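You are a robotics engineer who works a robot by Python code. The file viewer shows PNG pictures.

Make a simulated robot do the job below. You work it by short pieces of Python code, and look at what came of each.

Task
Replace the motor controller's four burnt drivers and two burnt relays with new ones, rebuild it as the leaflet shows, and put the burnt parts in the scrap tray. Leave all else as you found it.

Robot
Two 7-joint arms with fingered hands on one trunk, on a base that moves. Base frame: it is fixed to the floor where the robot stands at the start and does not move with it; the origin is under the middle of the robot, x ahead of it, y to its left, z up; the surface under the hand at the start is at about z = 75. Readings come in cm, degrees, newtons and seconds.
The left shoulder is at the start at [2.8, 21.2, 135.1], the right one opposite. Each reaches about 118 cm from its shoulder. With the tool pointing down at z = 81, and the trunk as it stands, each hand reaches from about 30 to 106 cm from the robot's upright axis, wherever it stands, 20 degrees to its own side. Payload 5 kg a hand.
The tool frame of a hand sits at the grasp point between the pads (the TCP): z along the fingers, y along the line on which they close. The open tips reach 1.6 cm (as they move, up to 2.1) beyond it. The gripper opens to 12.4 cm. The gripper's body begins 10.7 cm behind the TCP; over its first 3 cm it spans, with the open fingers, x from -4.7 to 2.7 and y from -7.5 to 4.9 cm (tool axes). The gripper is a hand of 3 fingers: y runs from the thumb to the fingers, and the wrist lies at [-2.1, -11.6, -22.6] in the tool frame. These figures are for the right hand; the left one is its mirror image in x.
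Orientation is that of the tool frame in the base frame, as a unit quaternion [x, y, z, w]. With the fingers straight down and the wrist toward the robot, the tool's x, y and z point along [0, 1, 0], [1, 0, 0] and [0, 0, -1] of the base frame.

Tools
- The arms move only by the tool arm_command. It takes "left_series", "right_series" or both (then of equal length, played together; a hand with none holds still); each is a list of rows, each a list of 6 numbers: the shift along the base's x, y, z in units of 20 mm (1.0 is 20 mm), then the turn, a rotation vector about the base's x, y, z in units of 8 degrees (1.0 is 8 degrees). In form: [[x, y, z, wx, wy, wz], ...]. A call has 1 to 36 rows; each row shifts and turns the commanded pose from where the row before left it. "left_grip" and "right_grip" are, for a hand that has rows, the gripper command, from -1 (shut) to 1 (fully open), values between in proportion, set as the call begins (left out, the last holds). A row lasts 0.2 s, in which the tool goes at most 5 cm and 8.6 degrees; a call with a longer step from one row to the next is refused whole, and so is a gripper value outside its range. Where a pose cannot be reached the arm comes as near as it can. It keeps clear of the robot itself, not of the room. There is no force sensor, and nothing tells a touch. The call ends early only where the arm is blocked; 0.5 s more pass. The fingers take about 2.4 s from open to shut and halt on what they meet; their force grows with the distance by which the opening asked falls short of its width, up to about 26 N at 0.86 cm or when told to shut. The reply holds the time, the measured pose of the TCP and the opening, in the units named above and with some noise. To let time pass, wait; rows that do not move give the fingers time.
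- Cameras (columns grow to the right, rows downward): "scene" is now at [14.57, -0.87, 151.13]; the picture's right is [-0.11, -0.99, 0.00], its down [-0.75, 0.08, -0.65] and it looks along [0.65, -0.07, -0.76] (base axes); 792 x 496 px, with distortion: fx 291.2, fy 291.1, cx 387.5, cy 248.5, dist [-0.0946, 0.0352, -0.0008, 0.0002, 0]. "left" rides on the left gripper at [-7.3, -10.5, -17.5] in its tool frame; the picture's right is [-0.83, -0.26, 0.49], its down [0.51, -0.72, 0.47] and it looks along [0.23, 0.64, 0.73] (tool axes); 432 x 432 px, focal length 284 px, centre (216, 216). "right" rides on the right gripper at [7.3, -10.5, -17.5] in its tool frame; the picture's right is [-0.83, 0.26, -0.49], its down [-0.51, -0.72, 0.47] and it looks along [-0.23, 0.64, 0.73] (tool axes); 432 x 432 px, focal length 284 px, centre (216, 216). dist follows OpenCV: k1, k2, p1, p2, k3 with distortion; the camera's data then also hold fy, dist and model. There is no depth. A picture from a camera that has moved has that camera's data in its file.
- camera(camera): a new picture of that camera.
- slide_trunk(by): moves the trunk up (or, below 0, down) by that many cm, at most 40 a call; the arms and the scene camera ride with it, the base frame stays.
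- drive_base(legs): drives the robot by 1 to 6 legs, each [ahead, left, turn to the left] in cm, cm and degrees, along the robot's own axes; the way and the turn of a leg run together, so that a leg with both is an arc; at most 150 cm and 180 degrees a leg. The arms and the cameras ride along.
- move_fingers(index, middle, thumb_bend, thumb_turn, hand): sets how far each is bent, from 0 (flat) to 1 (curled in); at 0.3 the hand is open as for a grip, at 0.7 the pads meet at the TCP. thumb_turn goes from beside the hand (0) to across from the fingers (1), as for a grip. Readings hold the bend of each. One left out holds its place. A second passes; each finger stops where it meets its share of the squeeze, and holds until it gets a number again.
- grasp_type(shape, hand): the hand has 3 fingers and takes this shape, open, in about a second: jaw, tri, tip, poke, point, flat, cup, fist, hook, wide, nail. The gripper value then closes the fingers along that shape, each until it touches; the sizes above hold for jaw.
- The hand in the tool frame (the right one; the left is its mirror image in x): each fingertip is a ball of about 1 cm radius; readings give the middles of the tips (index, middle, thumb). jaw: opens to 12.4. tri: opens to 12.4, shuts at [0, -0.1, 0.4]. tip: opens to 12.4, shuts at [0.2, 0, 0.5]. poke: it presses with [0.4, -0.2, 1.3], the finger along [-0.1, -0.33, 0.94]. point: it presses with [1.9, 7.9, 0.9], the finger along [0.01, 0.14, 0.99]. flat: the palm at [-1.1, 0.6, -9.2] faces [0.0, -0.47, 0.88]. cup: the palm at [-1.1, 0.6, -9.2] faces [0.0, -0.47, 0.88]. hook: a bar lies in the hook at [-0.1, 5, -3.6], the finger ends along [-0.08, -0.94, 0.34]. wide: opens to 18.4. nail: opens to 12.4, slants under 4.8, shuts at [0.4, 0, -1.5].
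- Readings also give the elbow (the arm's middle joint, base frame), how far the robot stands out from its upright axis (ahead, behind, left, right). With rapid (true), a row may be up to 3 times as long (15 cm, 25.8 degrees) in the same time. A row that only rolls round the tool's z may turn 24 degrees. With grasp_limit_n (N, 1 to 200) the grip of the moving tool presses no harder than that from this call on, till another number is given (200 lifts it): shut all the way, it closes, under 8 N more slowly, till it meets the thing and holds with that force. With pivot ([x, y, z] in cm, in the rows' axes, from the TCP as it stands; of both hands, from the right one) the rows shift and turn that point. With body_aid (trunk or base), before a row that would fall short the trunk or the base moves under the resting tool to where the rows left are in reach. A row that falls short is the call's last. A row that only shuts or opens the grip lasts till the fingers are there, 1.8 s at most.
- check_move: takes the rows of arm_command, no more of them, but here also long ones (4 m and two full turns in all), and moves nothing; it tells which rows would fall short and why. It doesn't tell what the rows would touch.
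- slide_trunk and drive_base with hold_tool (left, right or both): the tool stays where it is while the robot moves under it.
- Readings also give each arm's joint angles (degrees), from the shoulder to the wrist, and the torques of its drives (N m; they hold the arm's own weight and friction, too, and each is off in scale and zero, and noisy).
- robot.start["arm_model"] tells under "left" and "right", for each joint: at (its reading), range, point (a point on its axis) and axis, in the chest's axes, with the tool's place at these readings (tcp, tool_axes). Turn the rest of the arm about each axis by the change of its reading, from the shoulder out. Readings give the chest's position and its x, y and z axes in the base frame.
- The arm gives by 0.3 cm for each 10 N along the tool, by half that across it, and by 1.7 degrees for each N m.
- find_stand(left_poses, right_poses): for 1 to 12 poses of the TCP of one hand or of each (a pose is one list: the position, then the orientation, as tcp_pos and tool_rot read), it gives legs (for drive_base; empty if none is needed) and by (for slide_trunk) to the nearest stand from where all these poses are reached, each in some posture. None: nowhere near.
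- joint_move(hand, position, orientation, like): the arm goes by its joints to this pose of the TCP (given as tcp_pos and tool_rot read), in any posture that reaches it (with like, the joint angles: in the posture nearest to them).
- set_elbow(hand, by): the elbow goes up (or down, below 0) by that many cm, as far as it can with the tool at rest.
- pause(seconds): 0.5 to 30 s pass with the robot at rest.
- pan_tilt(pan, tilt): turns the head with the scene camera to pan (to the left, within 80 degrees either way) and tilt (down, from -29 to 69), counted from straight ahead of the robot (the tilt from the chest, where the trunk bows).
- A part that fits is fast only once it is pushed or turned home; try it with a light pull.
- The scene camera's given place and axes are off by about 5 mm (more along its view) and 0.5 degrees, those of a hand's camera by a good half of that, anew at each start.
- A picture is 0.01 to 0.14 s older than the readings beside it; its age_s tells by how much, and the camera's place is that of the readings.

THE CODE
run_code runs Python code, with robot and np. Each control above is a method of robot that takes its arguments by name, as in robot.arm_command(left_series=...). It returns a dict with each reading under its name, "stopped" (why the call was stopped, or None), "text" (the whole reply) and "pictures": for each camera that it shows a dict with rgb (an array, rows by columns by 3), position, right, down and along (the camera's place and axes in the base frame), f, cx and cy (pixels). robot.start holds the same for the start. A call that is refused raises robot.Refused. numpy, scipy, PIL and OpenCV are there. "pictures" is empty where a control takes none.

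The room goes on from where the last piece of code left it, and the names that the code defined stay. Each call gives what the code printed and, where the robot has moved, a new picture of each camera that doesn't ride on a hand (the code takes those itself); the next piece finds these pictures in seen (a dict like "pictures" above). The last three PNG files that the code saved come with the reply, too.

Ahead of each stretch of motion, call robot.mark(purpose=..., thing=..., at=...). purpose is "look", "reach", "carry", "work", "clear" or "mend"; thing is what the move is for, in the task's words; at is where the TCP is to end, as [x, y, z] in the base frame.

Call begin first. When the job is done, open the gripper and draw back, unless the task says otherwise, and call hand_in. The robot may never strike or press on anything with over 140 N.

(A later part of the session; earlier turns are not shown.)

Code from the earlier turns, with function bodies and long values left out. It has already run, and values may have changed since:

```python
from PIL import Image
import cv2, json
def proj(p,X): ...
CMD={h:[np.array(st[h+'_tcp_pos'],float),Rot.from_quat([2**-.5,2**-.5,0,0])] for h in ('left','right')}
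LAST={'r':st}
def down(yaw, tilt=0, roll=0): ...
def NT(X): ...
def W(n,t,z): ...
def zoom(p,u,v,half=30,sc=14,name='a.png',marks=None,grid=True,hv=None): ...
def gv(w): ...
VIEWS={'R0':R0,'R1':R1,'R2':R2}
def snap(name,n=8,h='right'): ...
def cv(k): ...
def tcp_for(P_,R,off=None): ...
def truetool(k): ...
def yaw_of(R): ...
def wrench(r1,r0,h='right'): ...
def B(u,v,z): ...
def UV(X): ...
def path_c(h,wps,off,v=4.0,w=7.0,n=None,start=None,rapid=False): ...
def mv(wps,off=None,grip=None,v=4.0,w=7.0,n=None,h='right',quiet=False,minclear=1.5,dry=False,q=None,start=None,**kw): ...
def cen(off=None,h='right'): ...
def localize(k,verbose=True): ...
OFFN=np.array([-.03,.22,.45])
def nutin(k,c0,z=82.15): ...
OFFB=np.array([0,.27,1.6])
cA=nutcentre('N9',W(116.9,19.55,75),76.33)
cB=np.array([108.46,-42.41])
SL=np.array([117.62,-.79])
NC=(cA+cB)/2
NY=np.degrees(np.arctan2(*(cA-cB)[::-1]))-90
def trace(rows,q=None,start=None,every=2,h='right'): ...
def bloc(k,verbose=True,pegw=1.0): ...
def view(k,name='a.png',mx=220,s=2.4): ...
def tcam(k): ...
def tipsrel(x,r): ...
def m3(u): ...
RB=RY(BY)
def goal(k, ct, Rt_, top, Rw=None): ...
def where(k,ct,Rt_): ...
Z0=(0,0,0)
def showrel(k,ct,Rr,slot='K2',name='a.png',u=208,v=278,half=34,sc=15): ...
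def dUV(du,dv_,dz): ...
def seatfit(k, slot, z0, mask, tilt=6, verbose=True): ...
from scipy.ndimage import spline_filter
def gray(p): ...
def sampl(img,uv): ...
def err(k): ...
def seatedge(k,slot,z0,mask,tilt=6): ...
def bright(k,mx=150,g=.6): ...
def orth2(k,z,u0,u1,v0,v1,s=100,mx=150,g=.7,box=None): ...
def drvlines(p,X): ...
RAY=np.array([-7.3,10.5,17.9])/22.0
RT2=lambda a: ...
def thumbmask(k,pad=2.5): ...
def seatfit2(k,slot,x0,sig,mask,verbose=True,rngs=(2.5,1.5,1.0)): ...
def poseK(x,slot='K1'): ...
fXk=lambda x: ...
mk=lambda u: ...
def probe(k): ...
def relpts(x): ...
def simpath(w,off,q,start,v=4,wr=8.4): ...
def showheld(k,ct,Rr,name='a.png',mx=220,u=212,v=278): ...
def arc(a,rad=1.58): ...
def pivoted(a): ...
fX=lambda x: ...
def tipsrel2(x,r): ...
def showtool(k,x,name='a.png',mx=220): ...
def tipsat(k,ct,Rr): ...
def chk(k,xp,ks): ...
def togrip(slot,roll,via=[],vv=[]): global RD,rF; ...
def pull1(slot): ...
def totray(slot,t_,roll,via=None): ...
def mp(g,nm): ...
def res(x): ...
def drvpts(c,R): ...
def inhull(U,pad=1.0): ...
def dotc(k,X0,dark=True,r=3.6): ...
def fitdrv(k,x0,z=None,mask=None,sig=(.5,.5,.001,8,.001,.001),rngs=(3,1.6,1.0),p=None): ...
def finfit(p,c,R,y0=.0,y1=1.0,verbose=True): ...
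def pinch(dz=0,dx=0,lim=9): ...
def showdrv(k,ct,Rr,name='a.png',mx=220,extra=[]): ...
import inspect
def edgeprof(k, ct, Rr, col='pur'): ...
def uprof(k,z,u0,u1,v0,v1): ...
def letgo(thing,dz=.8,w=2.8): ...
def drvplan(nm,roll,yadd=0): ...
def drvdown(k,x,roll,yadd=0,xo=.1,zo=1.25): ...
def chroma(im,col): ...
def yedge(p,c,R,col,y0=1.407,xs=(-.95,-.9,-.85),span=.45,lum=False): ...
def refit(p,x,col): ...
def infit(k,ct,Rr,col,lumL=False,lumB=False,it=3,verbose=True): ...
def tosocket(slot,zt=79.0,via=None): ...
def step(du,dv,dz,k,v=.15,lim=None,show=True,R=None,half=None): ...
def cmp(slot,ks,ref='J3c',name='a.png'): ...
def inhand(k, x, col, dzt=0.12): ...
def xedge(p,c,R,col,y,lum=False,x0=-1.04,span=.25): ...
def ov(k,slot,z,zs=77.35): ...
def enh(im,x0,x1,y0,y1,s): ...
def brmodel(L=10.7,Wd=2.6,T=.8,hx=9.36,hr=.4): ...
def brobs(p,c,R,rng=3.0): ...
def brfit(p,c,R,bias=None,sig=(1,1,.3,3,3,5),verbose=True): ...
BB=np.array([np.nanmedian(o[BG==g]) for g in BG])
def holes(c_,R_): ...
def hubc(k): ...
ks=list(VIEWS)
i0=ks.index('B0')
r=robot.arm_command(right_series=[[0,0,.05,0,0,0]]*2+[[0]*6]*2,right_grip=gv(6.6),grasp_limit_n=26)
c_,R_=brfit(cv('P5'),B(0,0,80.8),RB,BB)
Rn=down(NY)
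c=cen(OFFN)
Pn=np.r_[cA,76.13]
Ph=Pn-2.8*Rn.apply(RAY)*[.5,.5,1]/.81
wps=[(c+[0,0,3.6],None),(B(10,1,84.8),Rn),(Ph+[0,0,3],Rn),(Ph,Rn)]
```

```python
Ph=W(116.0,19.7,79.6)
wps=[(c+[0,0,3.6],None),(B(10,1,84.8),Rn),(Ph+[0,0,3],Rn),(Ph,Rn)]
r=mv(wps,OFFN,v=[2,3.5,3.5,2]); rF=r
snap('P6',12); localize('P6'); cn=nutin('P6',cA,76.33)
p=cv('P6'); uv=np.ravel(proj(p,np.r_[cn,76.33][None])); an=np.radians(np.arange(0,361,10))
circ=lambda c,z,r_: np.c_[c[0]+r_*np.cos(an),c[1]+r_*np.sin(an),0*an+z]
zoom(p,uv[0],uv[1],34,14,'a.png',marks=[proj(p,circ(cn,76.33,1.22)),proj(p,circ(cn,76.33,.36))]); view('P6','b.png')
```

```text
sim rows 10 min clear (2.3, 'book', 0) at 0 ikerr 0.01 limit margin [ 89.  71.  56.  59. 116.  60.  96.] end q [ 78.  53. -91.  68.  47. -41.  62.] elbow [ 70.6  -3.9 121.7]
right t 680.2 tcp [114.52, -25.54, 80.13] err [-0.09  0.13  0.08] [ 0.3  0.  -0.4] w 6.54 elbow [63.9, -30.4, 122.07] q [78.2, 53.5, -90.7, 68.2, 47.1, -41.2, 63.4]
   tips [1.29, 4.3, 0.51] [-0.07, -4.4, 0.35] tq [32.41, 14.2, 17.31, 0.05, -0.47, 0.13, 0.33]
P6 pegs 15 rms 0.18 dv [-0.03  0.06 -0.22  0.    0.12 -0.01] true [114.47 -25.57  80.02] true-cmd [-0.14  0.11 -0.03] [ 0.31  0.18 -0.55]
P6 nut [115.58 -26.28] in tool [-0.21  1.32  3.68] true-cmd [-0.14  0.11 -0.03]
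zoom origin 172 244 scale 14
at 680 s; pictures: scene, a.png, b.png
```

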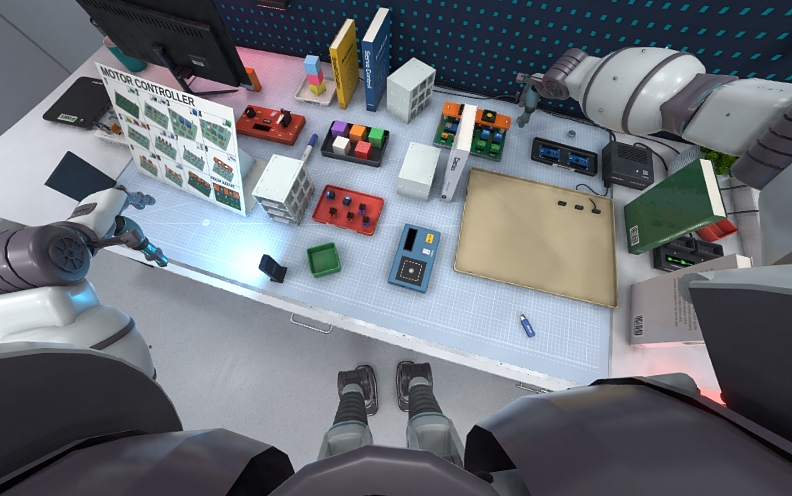

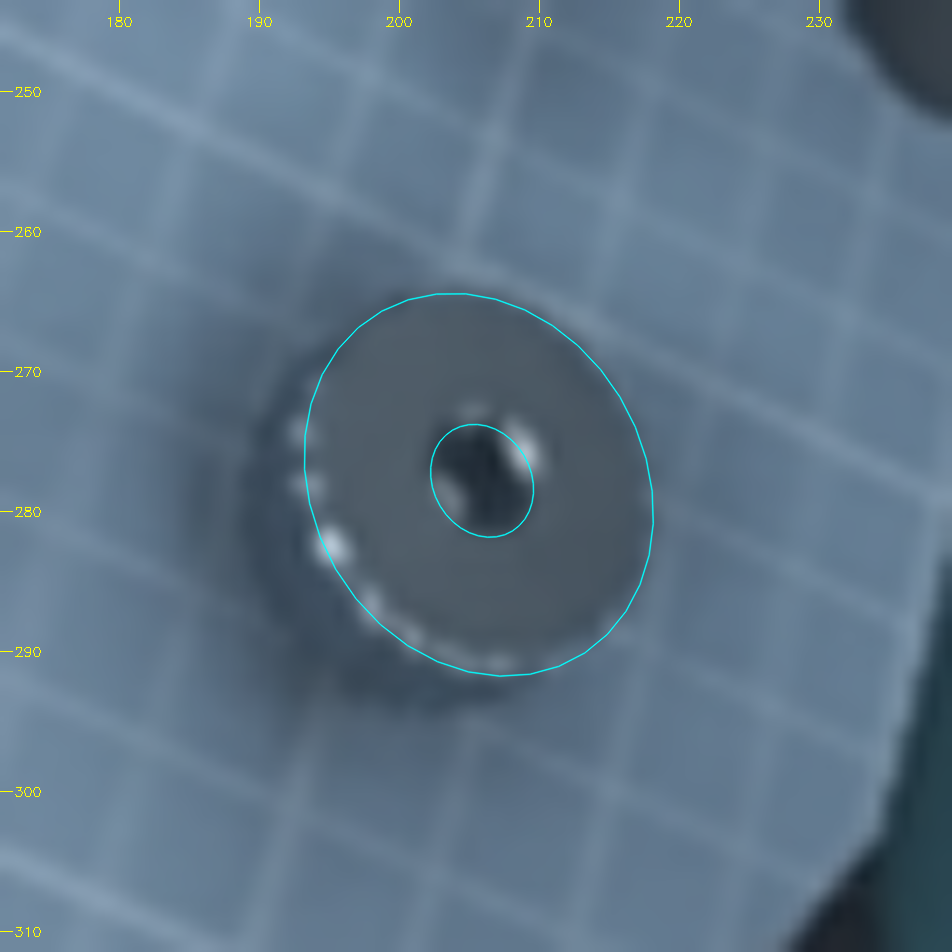

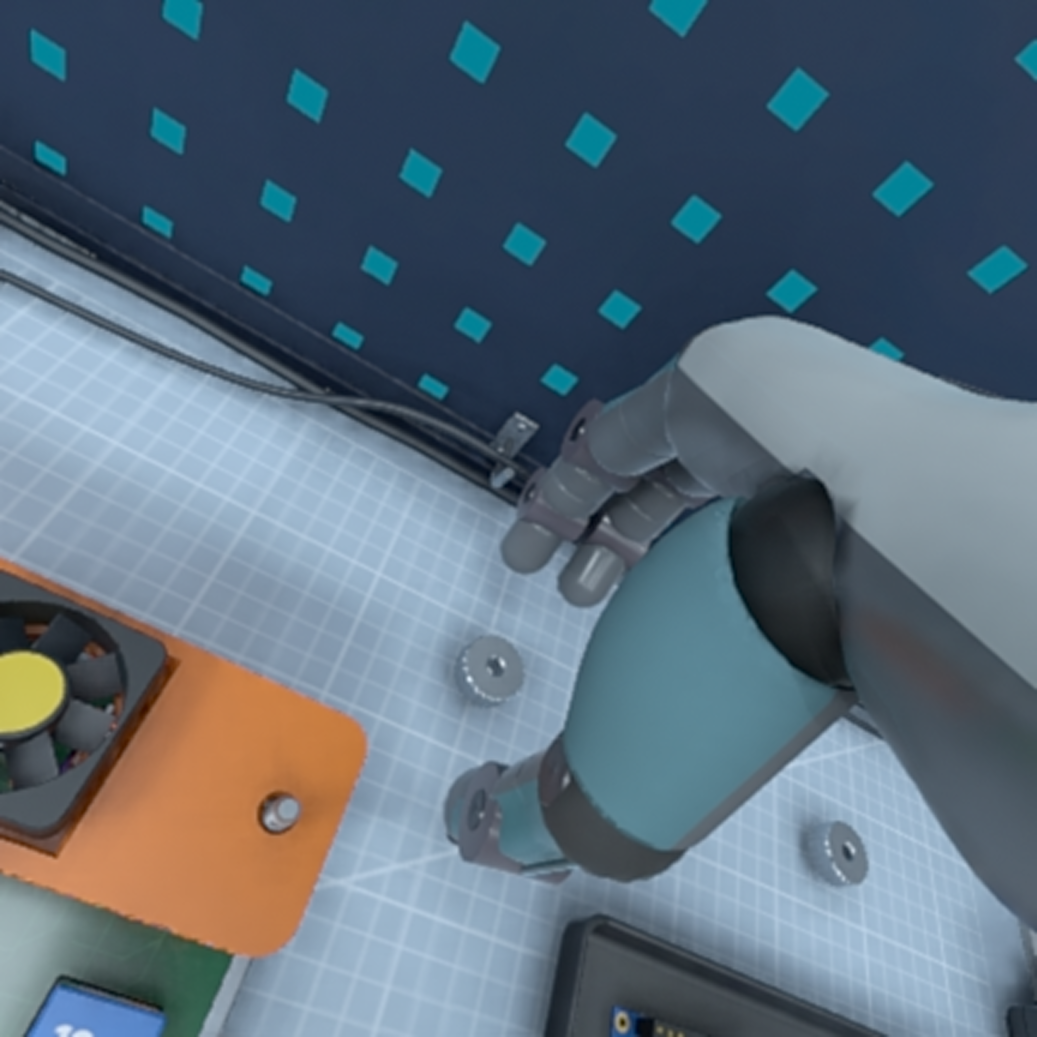

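```python
e_=np.array([-.11,.09,0.02]); Pn=np.r_[cn,76.17]-e_
r=mv([(Pn+[0,0,1.8],Rn),(Pn,Rn)],OFFN,v=[1,.7],grip=gv(3.3)); rF=r
snap('P7',12); localize('P7'); cn2=nutin('P7',cn,76.33)
p=cv('P7'); uv=np.ravel(proj(p,np.r_[cn2,76.33][None]))
zoom(p,uv[0],uv[1],40,12,'a.png',marks=[proj(p,circ(cn2,76.33,1.22)),proj(p,circ(cn2,76.33,.36))])
```

```text
sim rows 6 min clear (1.7, 'hook', 21) at 5 ikerr 0.01 limit margin [ 92.  73.  56.  59. 115.  75. 110.] end q [ 76.  50. -91.  61.  48. -37.  61.] elbow [ 71.1  -1.7 119.8]
right t 681.6 tcp [115.45, -26.28, 76.73] err [-0.05 -0.02  0.13] [ 0.1  0.1 -0.6] w 3.3 elbow [65.16, -28.95, 119.81] q [75.9, 50.3, -90.2, 61.7, 48.0, -37.7, 61.5]
   tips [1.33, 2.64, 0.49] [0.07, -2.63, 0.39] tq [34.12, 13.65, 16.59, -0.07, -0.39, 0.36, 0.36]
P7 pegs 10 rms 0.1 dv [ 0.01  0.06 -0.05  0.02  0.04  0.03] true [115.4  -26.24  76.73] true-cmd [-0.1   0.02  0.13] [ 0.25  0.12 -0.6 ]
P7 nut [115.65 -26.33] in tool [0.01 0.27 0.4 ] true-cmd [-0.1   0.02  0.13]
zoom origin 179 235 scale 12
at 682 s; pictures: scene, a.png
```

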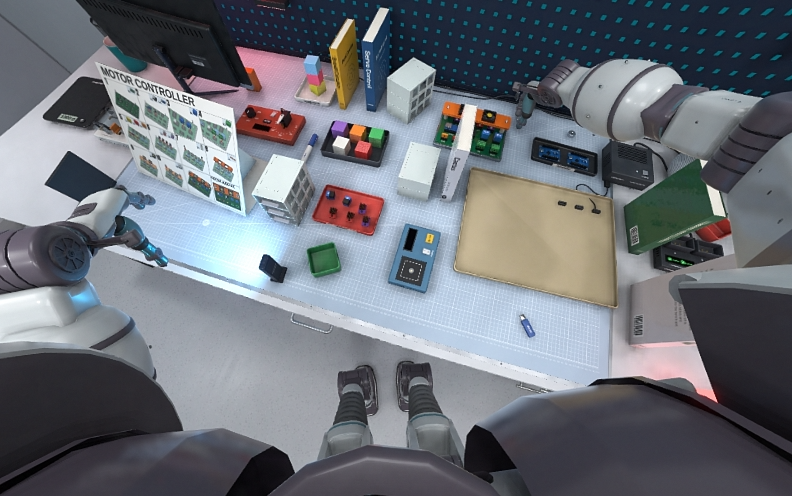

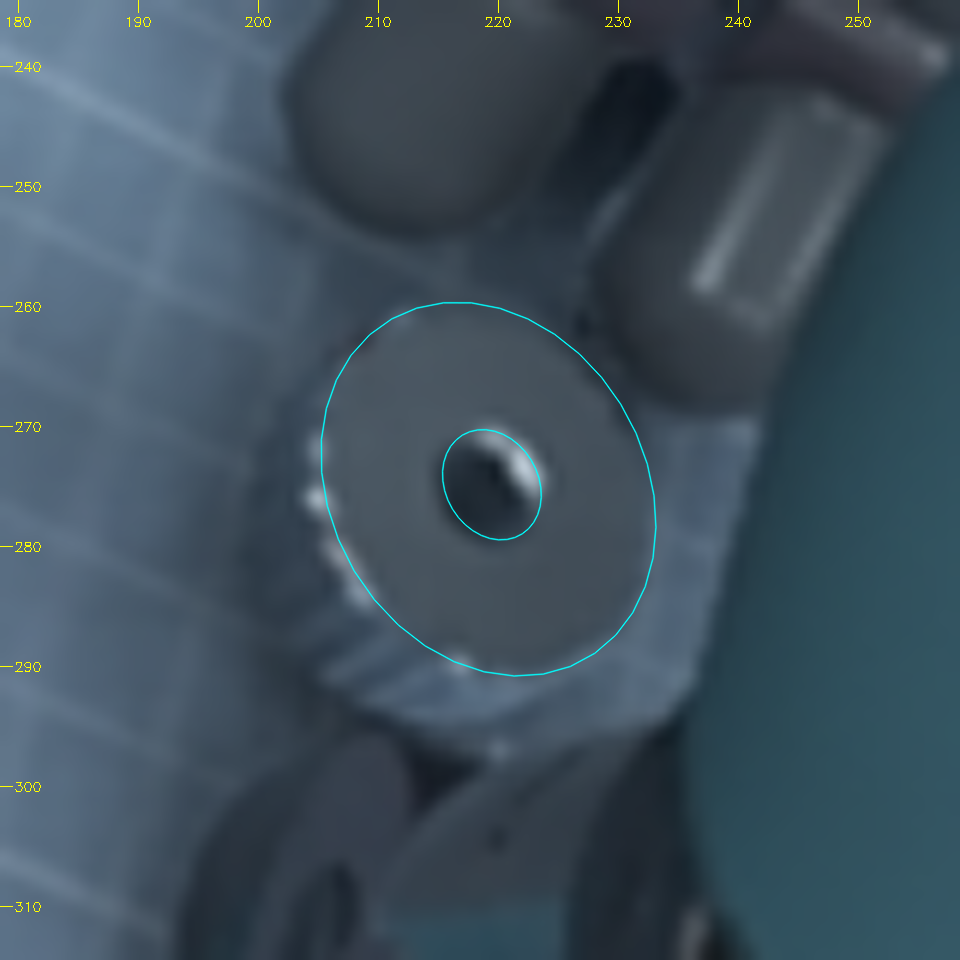

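```python
r=pinch(dz=-.1,dx=0,lim=14)
snap('P8',12); localize('P8'); cn3=nutin('P8',cn2,76.33); print(wrench(r,rF)[0])
def nutzoom(k,ct,name=None,half=36,sc=12):
    pT=tcam(k); uv=np.ravel(proj(pT,np.array(ct)[None]))
    cc=lambda r_,dz=0: np.c_[ct[0]+r_*np.cos(an),ct[1]+r_*np.sin(an),0*an+ct[2]+dz]
    pg=dict(pT); pg['rgb']=(255*np.clip(pT['rgbf']/170,0,1)**.85).astype(np.uint8)
    return zoom(pg,219,276,half,sc,name,marks=[proj(pT,cc(1.22)),proj(pT,cc(.36))])
pt,Rt=truetool('P8'); ctN=Rt.inv().apply(np.r_[cn3,76.33]-pt)
Image.fromarray(np.hstack([nutzoom('P8',ctN),nutzoom('Lj',[0,.27,.27])])).save('a.png')
```

```text
682.5 1.52 [[1.31, 1.61, 0.56], [-1.32, 1.71, 0.52], [-0.11, -2.22, 0.35]] None
P8 pegs 10 rms 0.15 dv [-0.14  0.08 -0.02  0.01  0.1   0.01] true [115.39 -26.19  76.65] true-cmd [-0.11  0.06  0.15] [ 0.22  0.07 -0.54]
P8 nut [115.46 -26.3 ] in tool [-0.06  0.11  0.32] true-cmd [-0.11  0.06  0.15]
[-0.31 -0.75 -2.75  0.09  0.09  0.09]
zoom origin 183 240 scale 12
zoom origin 183 240 scale 12
at 682 s; pictures: scene, a.png
```

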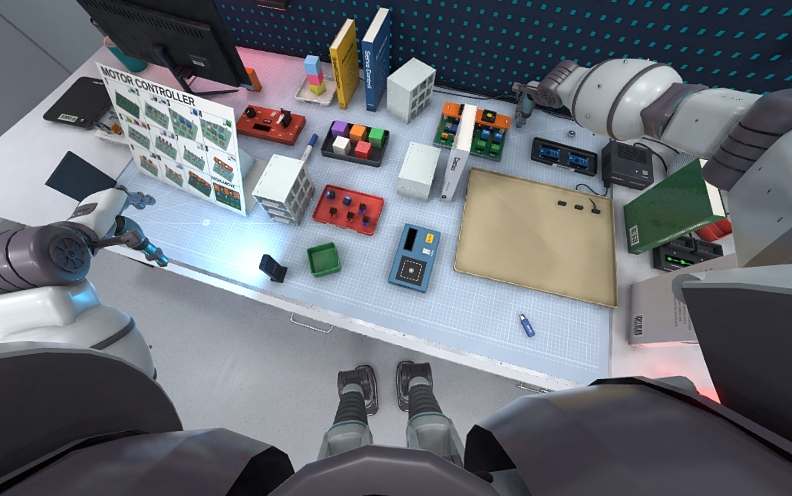

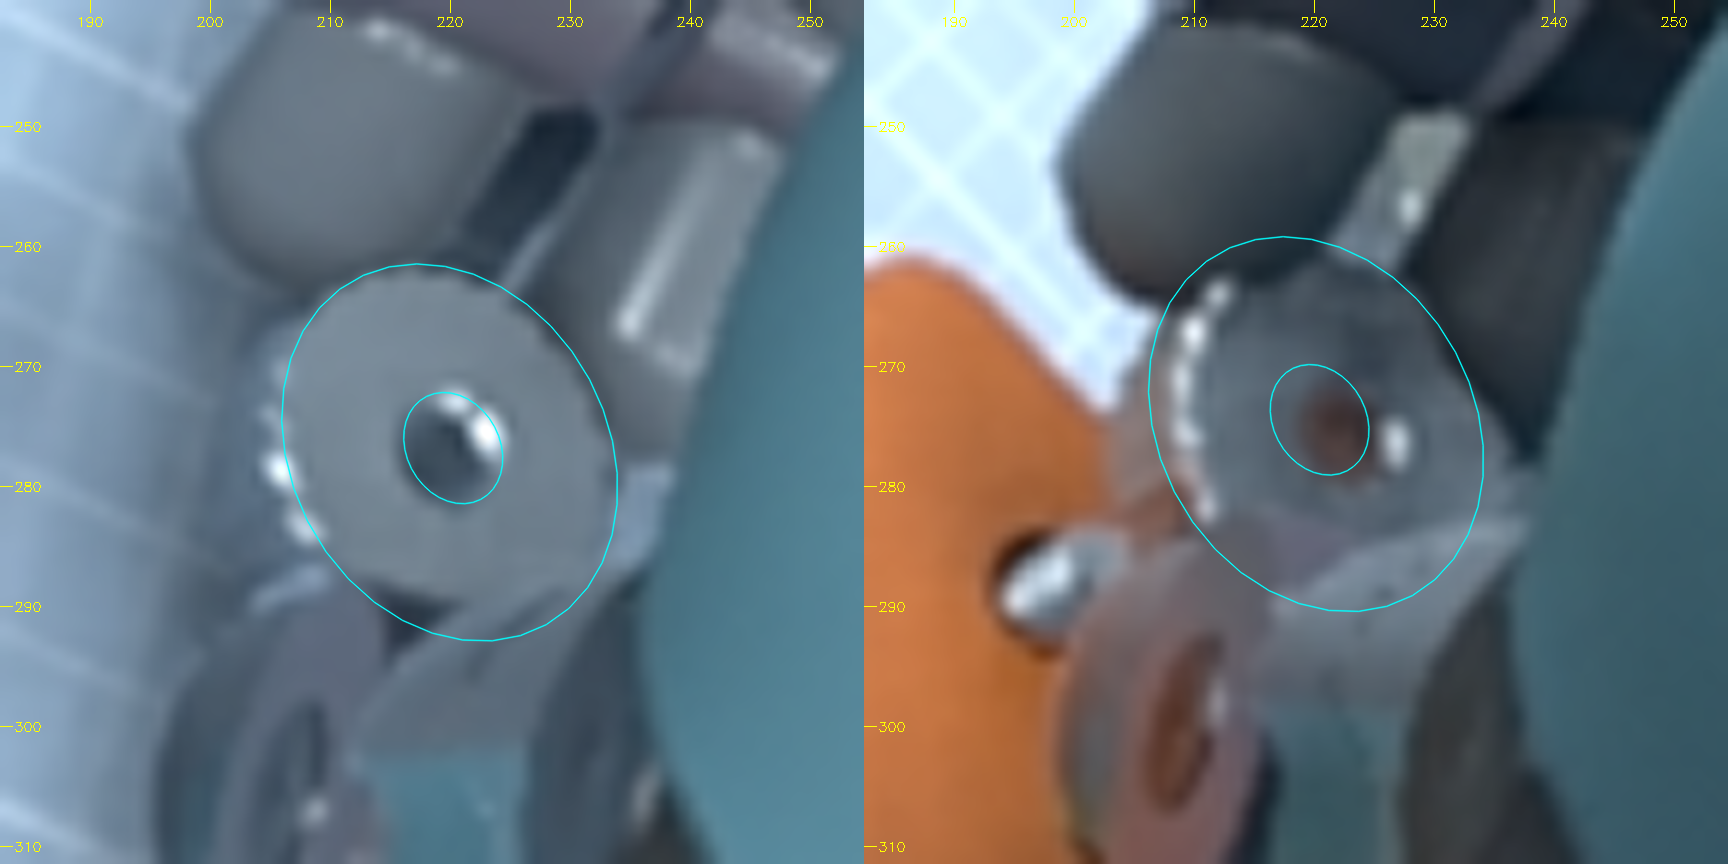

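```python
r=robot.arm_command(right_series=[[0,0,-.045,0,0,0],[0]*6,[0]*6],right_grip=-1,grasp_limit_n=14); LAST['r']=r; CMD['right'][0]=CMD['right'][0]+[0,0,-.09]
print(r['t'],r['right_grip_width'],r['right_fingertips'])
snap('P9',12); localize('P9'); cn3=nutin('P9',cn2,76.33); print(wrench(r,rF)[0])
pt,Rt=truetool('P9'); ctN=Rt.inv().apply(np.r_[cn3,76.33]-pt)
nutzoom('P9',ctN,'a.png')
```

```text
683.2 1.45 [[1.17, 1.53, 0.52], [-1.33, 1.6, 0.56], [0.09, -2.01, 0.41]]
P9 pegs 10 rms 0.11 dv [-0.13  0.07 -0.01  0.01  0.07 -0.  ] true [115.35 -26.14  76.62] true-cmd [-0.15  0.11  0.21] [ 0.27  0.12 -0.55]
P9 nut [115.48 -26.32] in tool [-0.11  0.19  0.29] true-cmd [-0.15  0.11  0.21]
[ 1.07 -1.46 -3.61  0.23  0.17  0.13]
zoom origin 183 240 scale 12
at 683 s; pictures: scene, a.png
```

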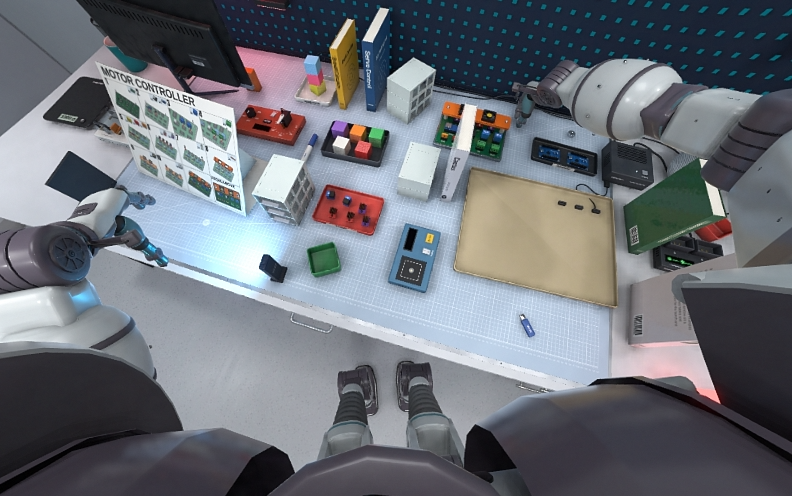

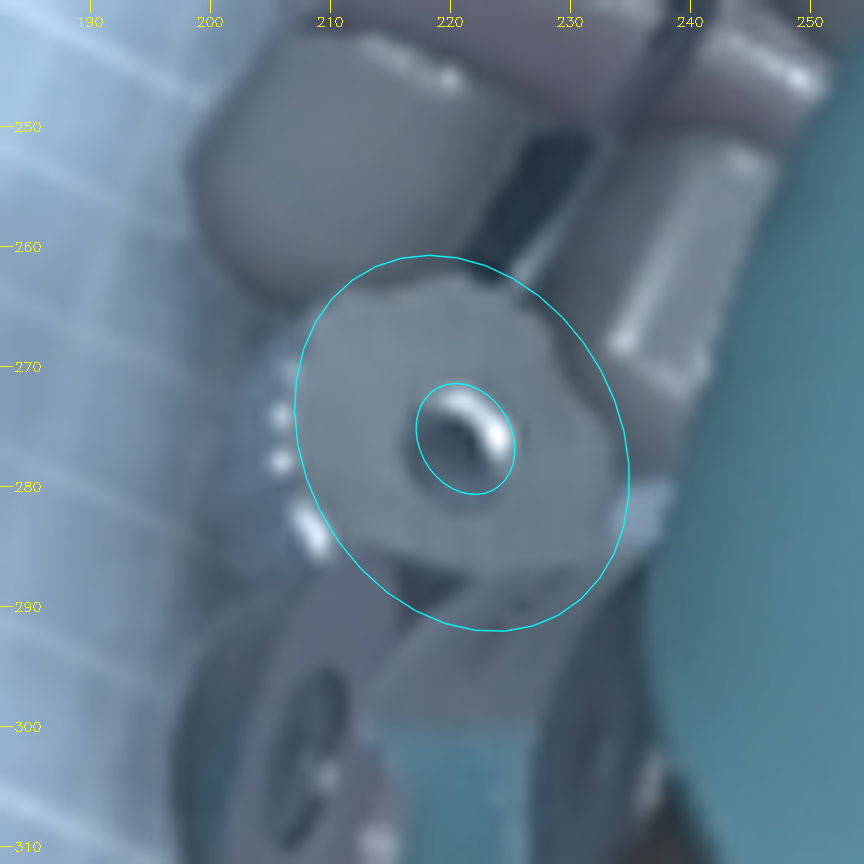

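```python
c=cen(OFFN); R88=down(88); Ph=np.r_[117.57,-.85,84.0]
wps=[(c+[0,0,4],None),(W(113,22,85.5),down(0)),(W(110,32,86.3),down(50)),(Ph+[0,0,1.5],R88),(Ph,R88)]
vv=[1.5,3,3,3,1]
rows,end=path_c('right',wps,OFFN,vv,8.4); q=trace(rows)
view('Lj','a.png')
```

```text
0 [116.8  19.5  77.1] -24 q [ 77  50 -92  62  49 -37  61] elbow [ 71.2  -1.8 120.2] (1.9, 'hook', 21) 0.0
2 [116.8  19.5  79.9] -24 q [ 79  52 -92  65  49 -40  61] elbow [ 71.1  -3.  121.7] (2.3, 'wall', 21) 0.0
4 [114.5  20.5  84.2] -10 q [ 82  58 -93  72  58 -36  44] elbow [ 69.8  -6.5 124.5] (4.7, 'wall', 21) 0.0
6 [112.4  23.   86.2] 7 q [ 84  59 -94  75  73 -32  19] elbow [ 69.5  -7.5 125.8] (7.0, 'wall', 18) 0.0
8 [111.4  26.   86.5] 23 q [ 83  57 -91  72  93 -33 -13] elbow [ 70.1  -6.3 125.1] (8.2, 'wall', 18) 0.0
10 [110.5  29.4  86.7] 40 q [ 81  54 -86  67 107 -40 -39] elbow [ 71.1  -3.8 123.4] (9.6, 'wall', 18) 0.0
12 [109.6  33.6  86.7] 56 q [ 80  48 -82  61 113 -50 -59] elbow [ 72.7   0.3 121.9] (10.0, 'wall', 2) 0.0
14 [109.2  40.2  86.5] 73 q [ 81  38 -80  50 116 -61 -75] elbow [ 75.    8.  120.7] (5.2, 'cab2', 21) 0.0
16 [109.1  43.6  85.9] 88 q [ 83  29 -80  35 118 -73 -92] elbow [ 76.1  16.2 120.3] (2.5, 'cab2', 21) 0.0
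18 [109.1  43.6  84.4] 88 q [ 82  27 -80  33 118 -73 -94] elbow [ 75.9  17.2 119.6] (2.4, 'cab2', 18) 0.0
at 683 s; pictures: a.png
```

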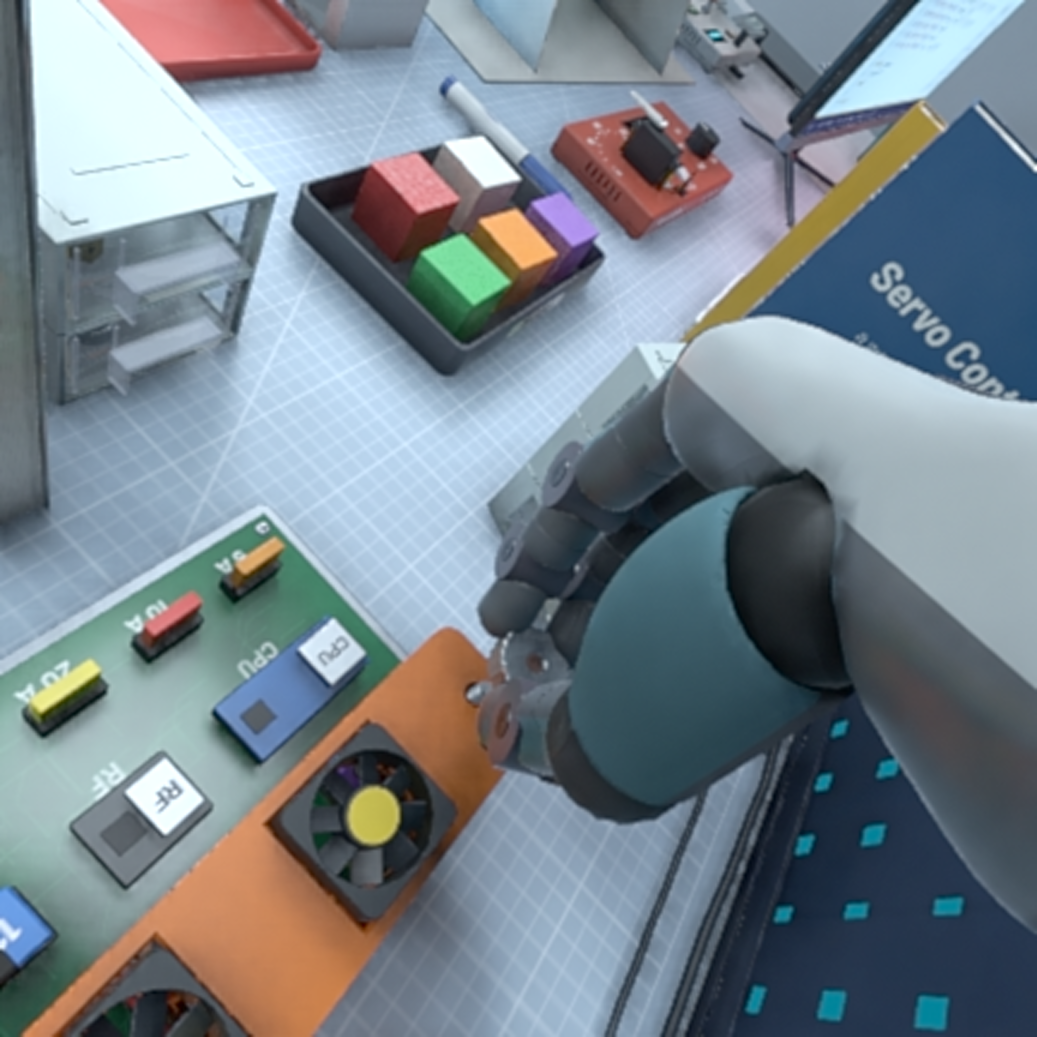

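```python
Ph=np.r_[117.57,-.85,84.4]
wps=[(c+[0,0,4],None),(W(113,22,85.5),down(0)),(W(110,32,86.3),down(50)),(Ph+[0,0,1.3],R88),(Ph,R88)]
robot.mark(purpose='carry',thing='the left nut onto its stud',at=tcp_for(Ph-[0,0,2.1],R88,OFFN).round(1).tolist())
r=mv(wps,OFFN,v=vv,w=8.4); rF=r
snap('Q0',16); bloc('Q0'); print(r['right_fingertips'])
p=cv('Q0'); pT=tcam('Q0'); pg=dict(p); pg['rgb']=(255*np.clip(p['rgbf']/170,0,1)**.85).astype(np.uint8)
cc=lambda ct,r_,dz=0: np.c_[ct[0]+r_*np.cos(an),ct[1]+r_*np.sin(an),0*an+ct[2]+dz]
zoom(pg,213,278,32,15,'a.png',marks=[proj(pT,cc(ctN,1.22)),proj(pT,cc(ctN,.36)),proj(p,circ(SL,81.6,.25)),proj(p,circ(SL,80.8,.4))])
```

```text
sim rows 19 min clear (1.9, 'hook', 21) at 0 ikerr 0.01 limit margin [86. 51. 53. 31. 46. 42. 78.] end q [ 82.  28. -80.  33. 118. -73. -94.] elbow [ 76.   16.9 119.8]
right t 687.5 tcp [117.38, -0.92, 85.08] err [-0.15  0.15  0.23] [-0.1  0.  -0.3] w 1.4 elbow [76.8, -13.41, 119.64] q [81.7, 27.8, -78.2, 34.2, 116.3, -73.2, -92.7]
   tips [1.38, 1.49, 0.56] [0.09, -1.89, 0.34] tq [42.73, 7.11, 11.11, 2.2, 1.49, -0.71, 0.42]
Q0 labels 4 rms px 0.11 tcp uv [-9.09 -0.01 84.93] true-cmd uvz [-0.02 -0.04  0.08] rot [-0.11  0.17 -0.16]
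[[1.38, 1.49, 0.56], [-1.33, 1.6, 0.56], [0.09, -1.89, 0.34]]
zoom origin 181 246 scale 15
at 687 s; pictures: scene, a.png
```

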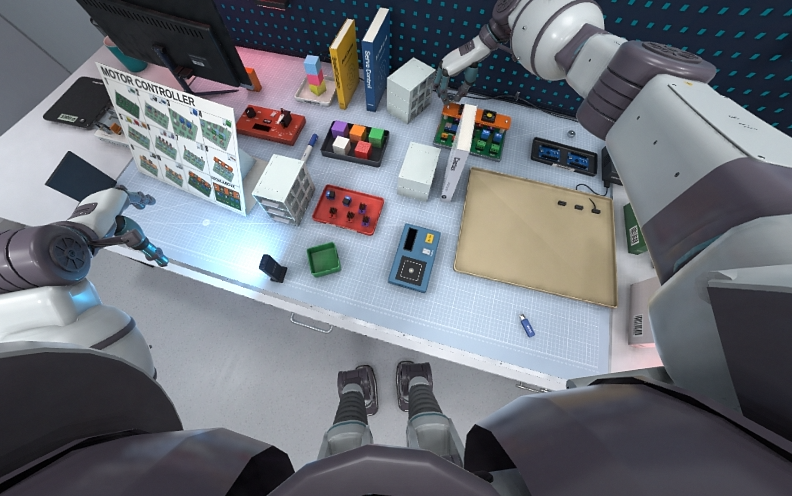

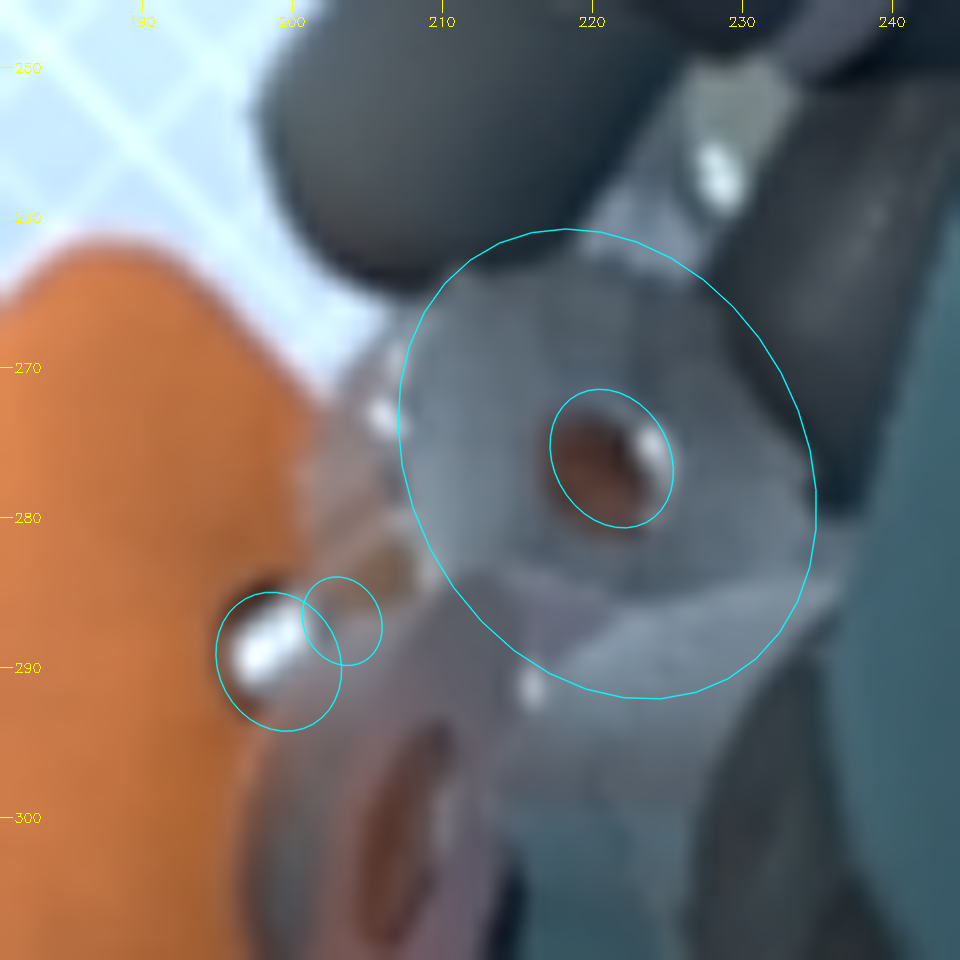

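```python
def nutpix(k,u,v,z=.29):
    pT=tcam(k); d=pT['along']+pT['right']*(u-pT['cx'])/pT['f']+pT['down']*(v-pT['cy'])/pT['f']; return pT['position']+d*(z-pT['position'][2])/d[2]
print(proj(pT,ctN[None]))
ctN=nutpix('Q0',220.5,276.6); print(ctN, proj(pT,ctN[None]))
def nutwhere(k,S_):
    pt,Rt=truetool(k); b=pt+Rt.apply(ctN+[0,0,1.33]); print('   nut underside - stud (u,v), z',(UV(b)-UV(np.r_[S_,0])).round(2),'xy',(b[:2]-S_).round(2)); return b
b=nutwhere('Q0',SL)
# check of the camera pose by the bridge outline
def bredges(k,c=None):
    p=cv(k); L=10.8;Wd=2.6
    ims=orth2(k,80.8,-11.8,-5,-3.4,3.4,s=110,mx=230,g=.9,box=[(-L,L,-Wd,Wd)])
    cv2.circle(ims,(int((-9.36+11.8)*110),int(3.4*110)),44,(0,255,255),1); return ims
Image.fromarray(np.hstack([bredges('Q0'),bredges('P5')])).save('a.png')
```

```text
[221.27737696 276.0049956 ]
[-0.06293565  0.11740591  0.29      ] [220.5 276.6]
   nut underside - stud (u,v), z [ 0.15  0.   83.31] xy [-0.05 -0.14]
at 687 s; pictures: a.png
```

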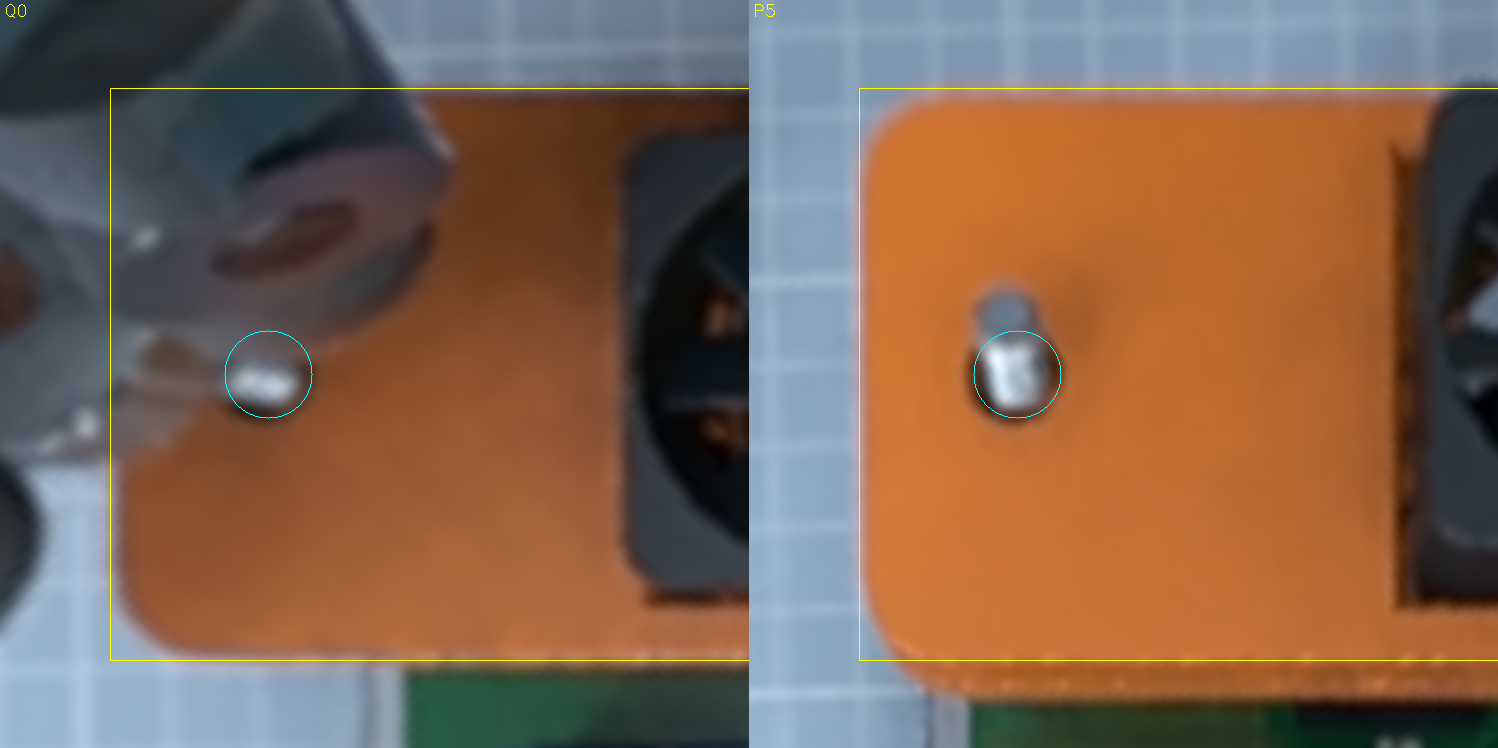

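```python
SLq=SL+dUV(.02,-.04,0)[:2]
p0=CMD['right'][0]; d=dUV(-.12,-.04,0)
r=mv([(p0+d+[0,0,-.8],None),(p0+d+[0,0,-1.5],None)],Z0,v=[.6,.4],quiet=True); rF=r
snap('Q1',12); bloc('Q1'); b=nutwhere('Q1',SLq)
nutzoom('Q1',ctN,'a.png')
```

```text
Q1 labels 4 rms px 0.1 tcp uv [-9.08 -0.06 83.4 ] true-cmd uvz [ 0.11 -0.05  0.05] rot [-0.08  0.14 -0.2 ]
   nut underside - stud (u,v), z [ 0.14 -0.01 81.78] xy [-0.06 -0.12]
zoom origin 183 240 scale 12
at 689 s; pictures: scene, a.png
```

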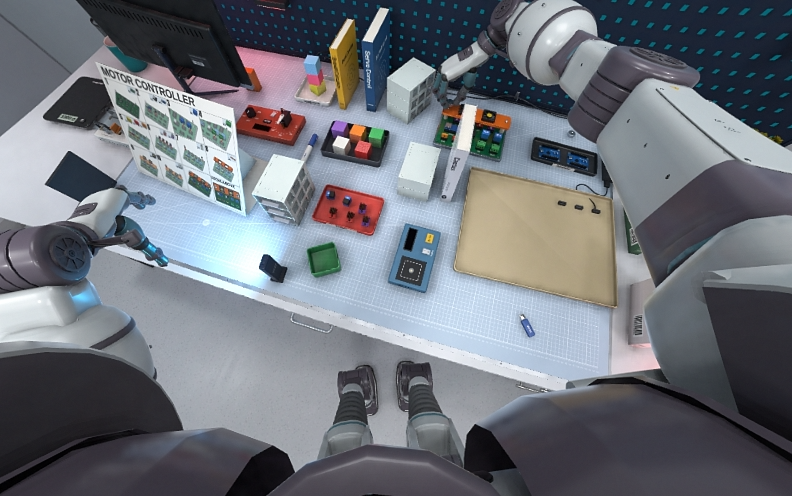

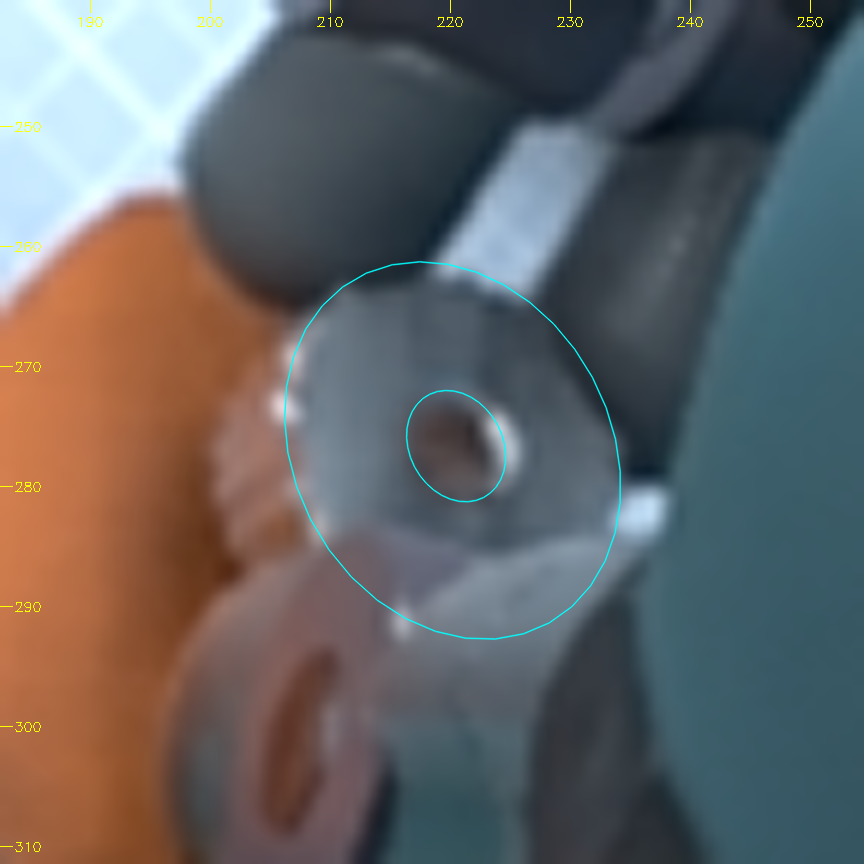

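```python
def brline(k):
    p=cv(k); im=p['rgbf'].astype(np.float64); g=spline_filter(im[...,0]-im[...,2],3); s=np.arange(-.5,.5,.01); out=[]
    for P_,N_ in (([(-10.8,v_) for v_ in (-1.7,-1.5,-1.3)],(-1,0)),([(u_,-2.6) for u_ in np.linspace(-9.5,-5,8)],(0,-1)),([(-6.15,v_) for v_ in np.linspace(-1.8,.5,6)],(1,0))):
        a=np.mean([sampl(g,proj(p,np.array([B(u_+N_[0]*t,v_+N_[1]*t,80.8) for t in s]))) for u_,v_ in P_],0); d=-np.gradient(a); j=d.argmax(); w=np.clip(d-d[j]*.5,0,None); out.append(round(float((s*w).sum()/w.sum()),3))
    return out
for k in ('Q0','Q1','Lj','Li'):
    if k[0]=='L': bloc(k)
    print(k,brline(k))
Image.fromarray(np.hstack([bredges('Q0'),bredges('Q1')])).save('a.png')
```

```text
Q0 [-0.056, 0.031, 0.022]
Q1 [-0.391, 0.032, -0.004]
Lj labels 4 rms px 0.12 tcp uv [-9.14  0.08 84.98] true-cmd uvz [-0.1   0.07  0.  ] rot [-0.32  0.04  0.05]
Lj [-0.094, 0.063, 0.072]
Li labels 4 rms px 0.11 tcp uv [-9.12  0.08 83.3 ] true-cmd uvz [-0.08  0.06  0.02] rot [-0.27  0.07  0.01]
Li [-0.383, 0.061, 0.03]
at 689 s; pictures: a.png
```

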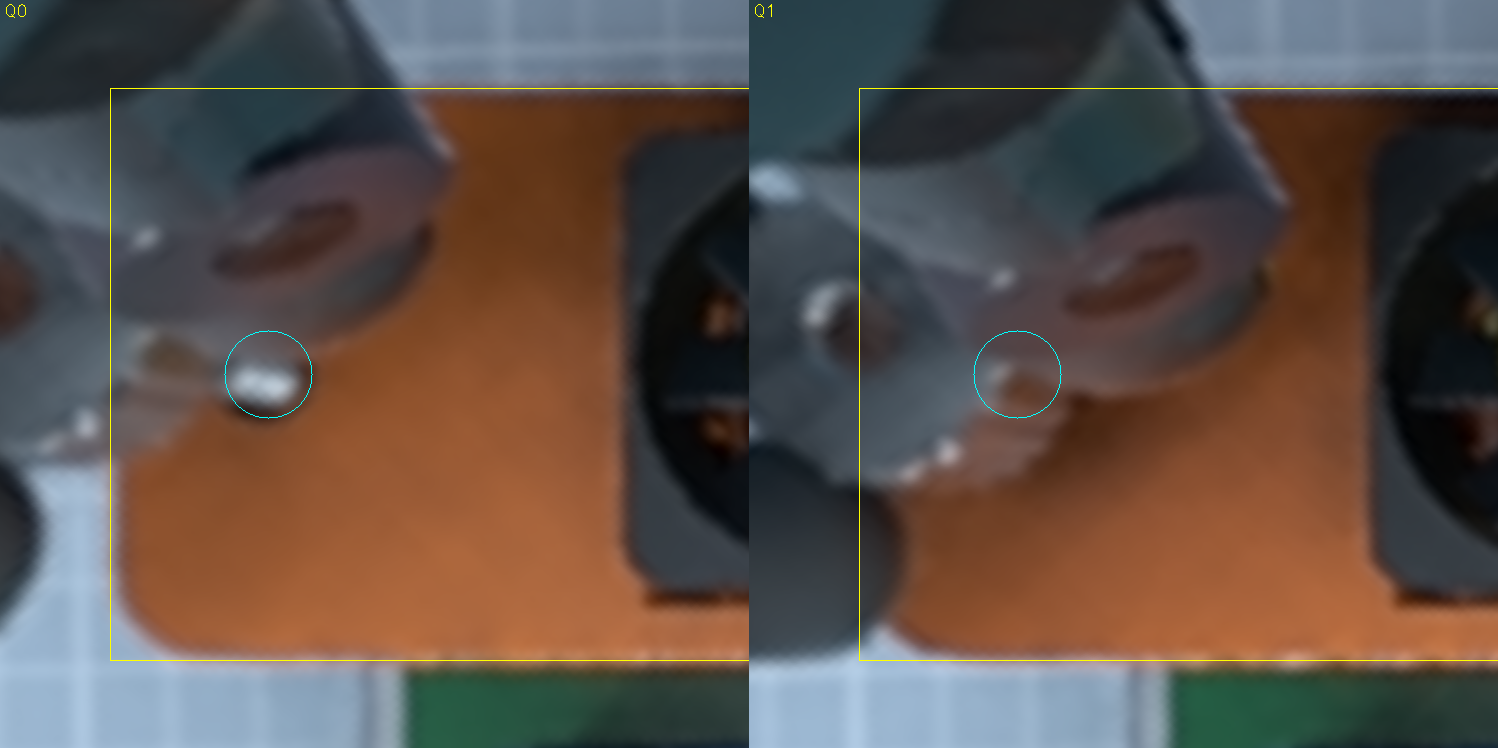

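```python
bloc('Lh0f'); 
a=orth2('Lh0f',82.47,-11.2,-7.6,-1.8,1.8,s=150,mx=170,g=.85); zt=b[2]+1.33
c_=orth2('Q1',zt,-11.2,-7.6,-1.8,1.8,s=150,mx=170,g=.85)
for im in (a,c_):
    for rr in (.36,1.22): cv2.circle(im,(int((-9.34+11.2)*150),int((1.8+.04)*150)),int(rr*150),(0,255,255),1)
Image.fromarray(np.hstack([a,c_])).save('a.png')
```

```text
Lh0f labels 4 rms px 0.12 tcp uv [-9.18  0.06 83.  ] true-cmd uvz [-0.13  0.04  0.02] rot [-0.07 -0.06  0.16]
at 689 s; pictures: a.png
```

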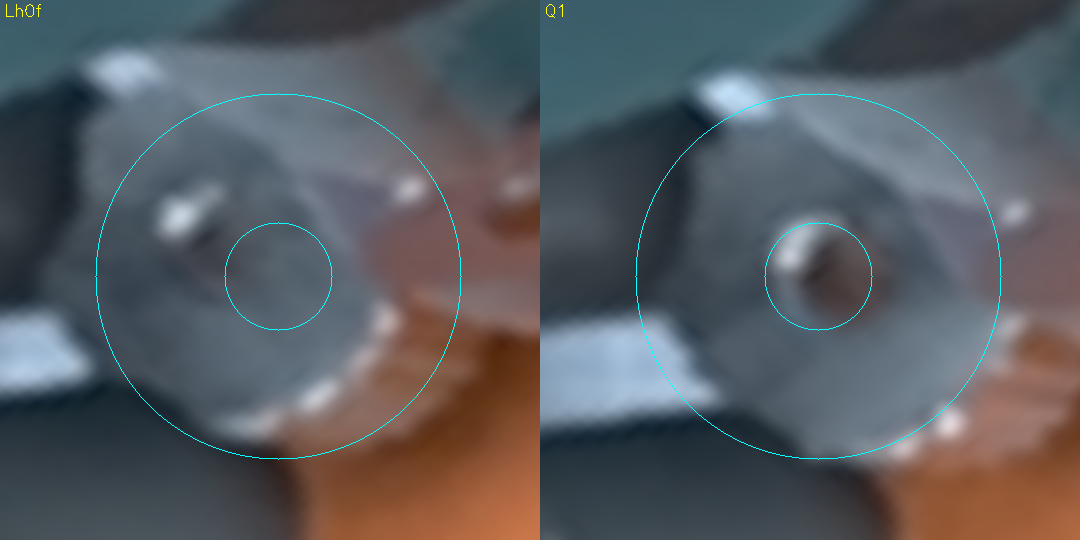

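```python
def nstep(du,dv,dz,k,S_,half=None,v=.15,**kw):
    p0=CMD['right'][0]; wps=[(p0+dUV(du,dv,dz),None)]
    if half is not None: wps=[(p0+dUV(du,dv,half),None)]+wps
    r=mv(wps,Z0,v=v,quiet=True,minclear=1.0,**kw)
    snap(k,12); bloc(k); nutwhere(k,S_); print('   F',wrench(r,rF)[0],r['right_fingertips']); nutzoom(k,ctN,'a.png'); return r
r=nstep(-.11,0,-.42,'Q2',SLq,half=-.03,v=.1)
```

```text
Q2 labels 4 rms px 0.11 tcp uv [-9.24 -0.06 83.  ] true-cmd uvz [ 0.06 -0.05  0.07] rot [-0.2   0.13 -0.22]
   nut underside - stud (u,v), z [-0.03 -0.   81.38] xy [0.01 0.03]
   F [-5.18  1.01  1.29 -0.16 -0.8  -0.34] [[1.22, 1.31, 0.54], [-1.33, 1.6, 0.56], [0.09, -1.89, 0.34]]
zoom origin 183 240 scale 12
at 691 s; pictures: scene, a.png
```

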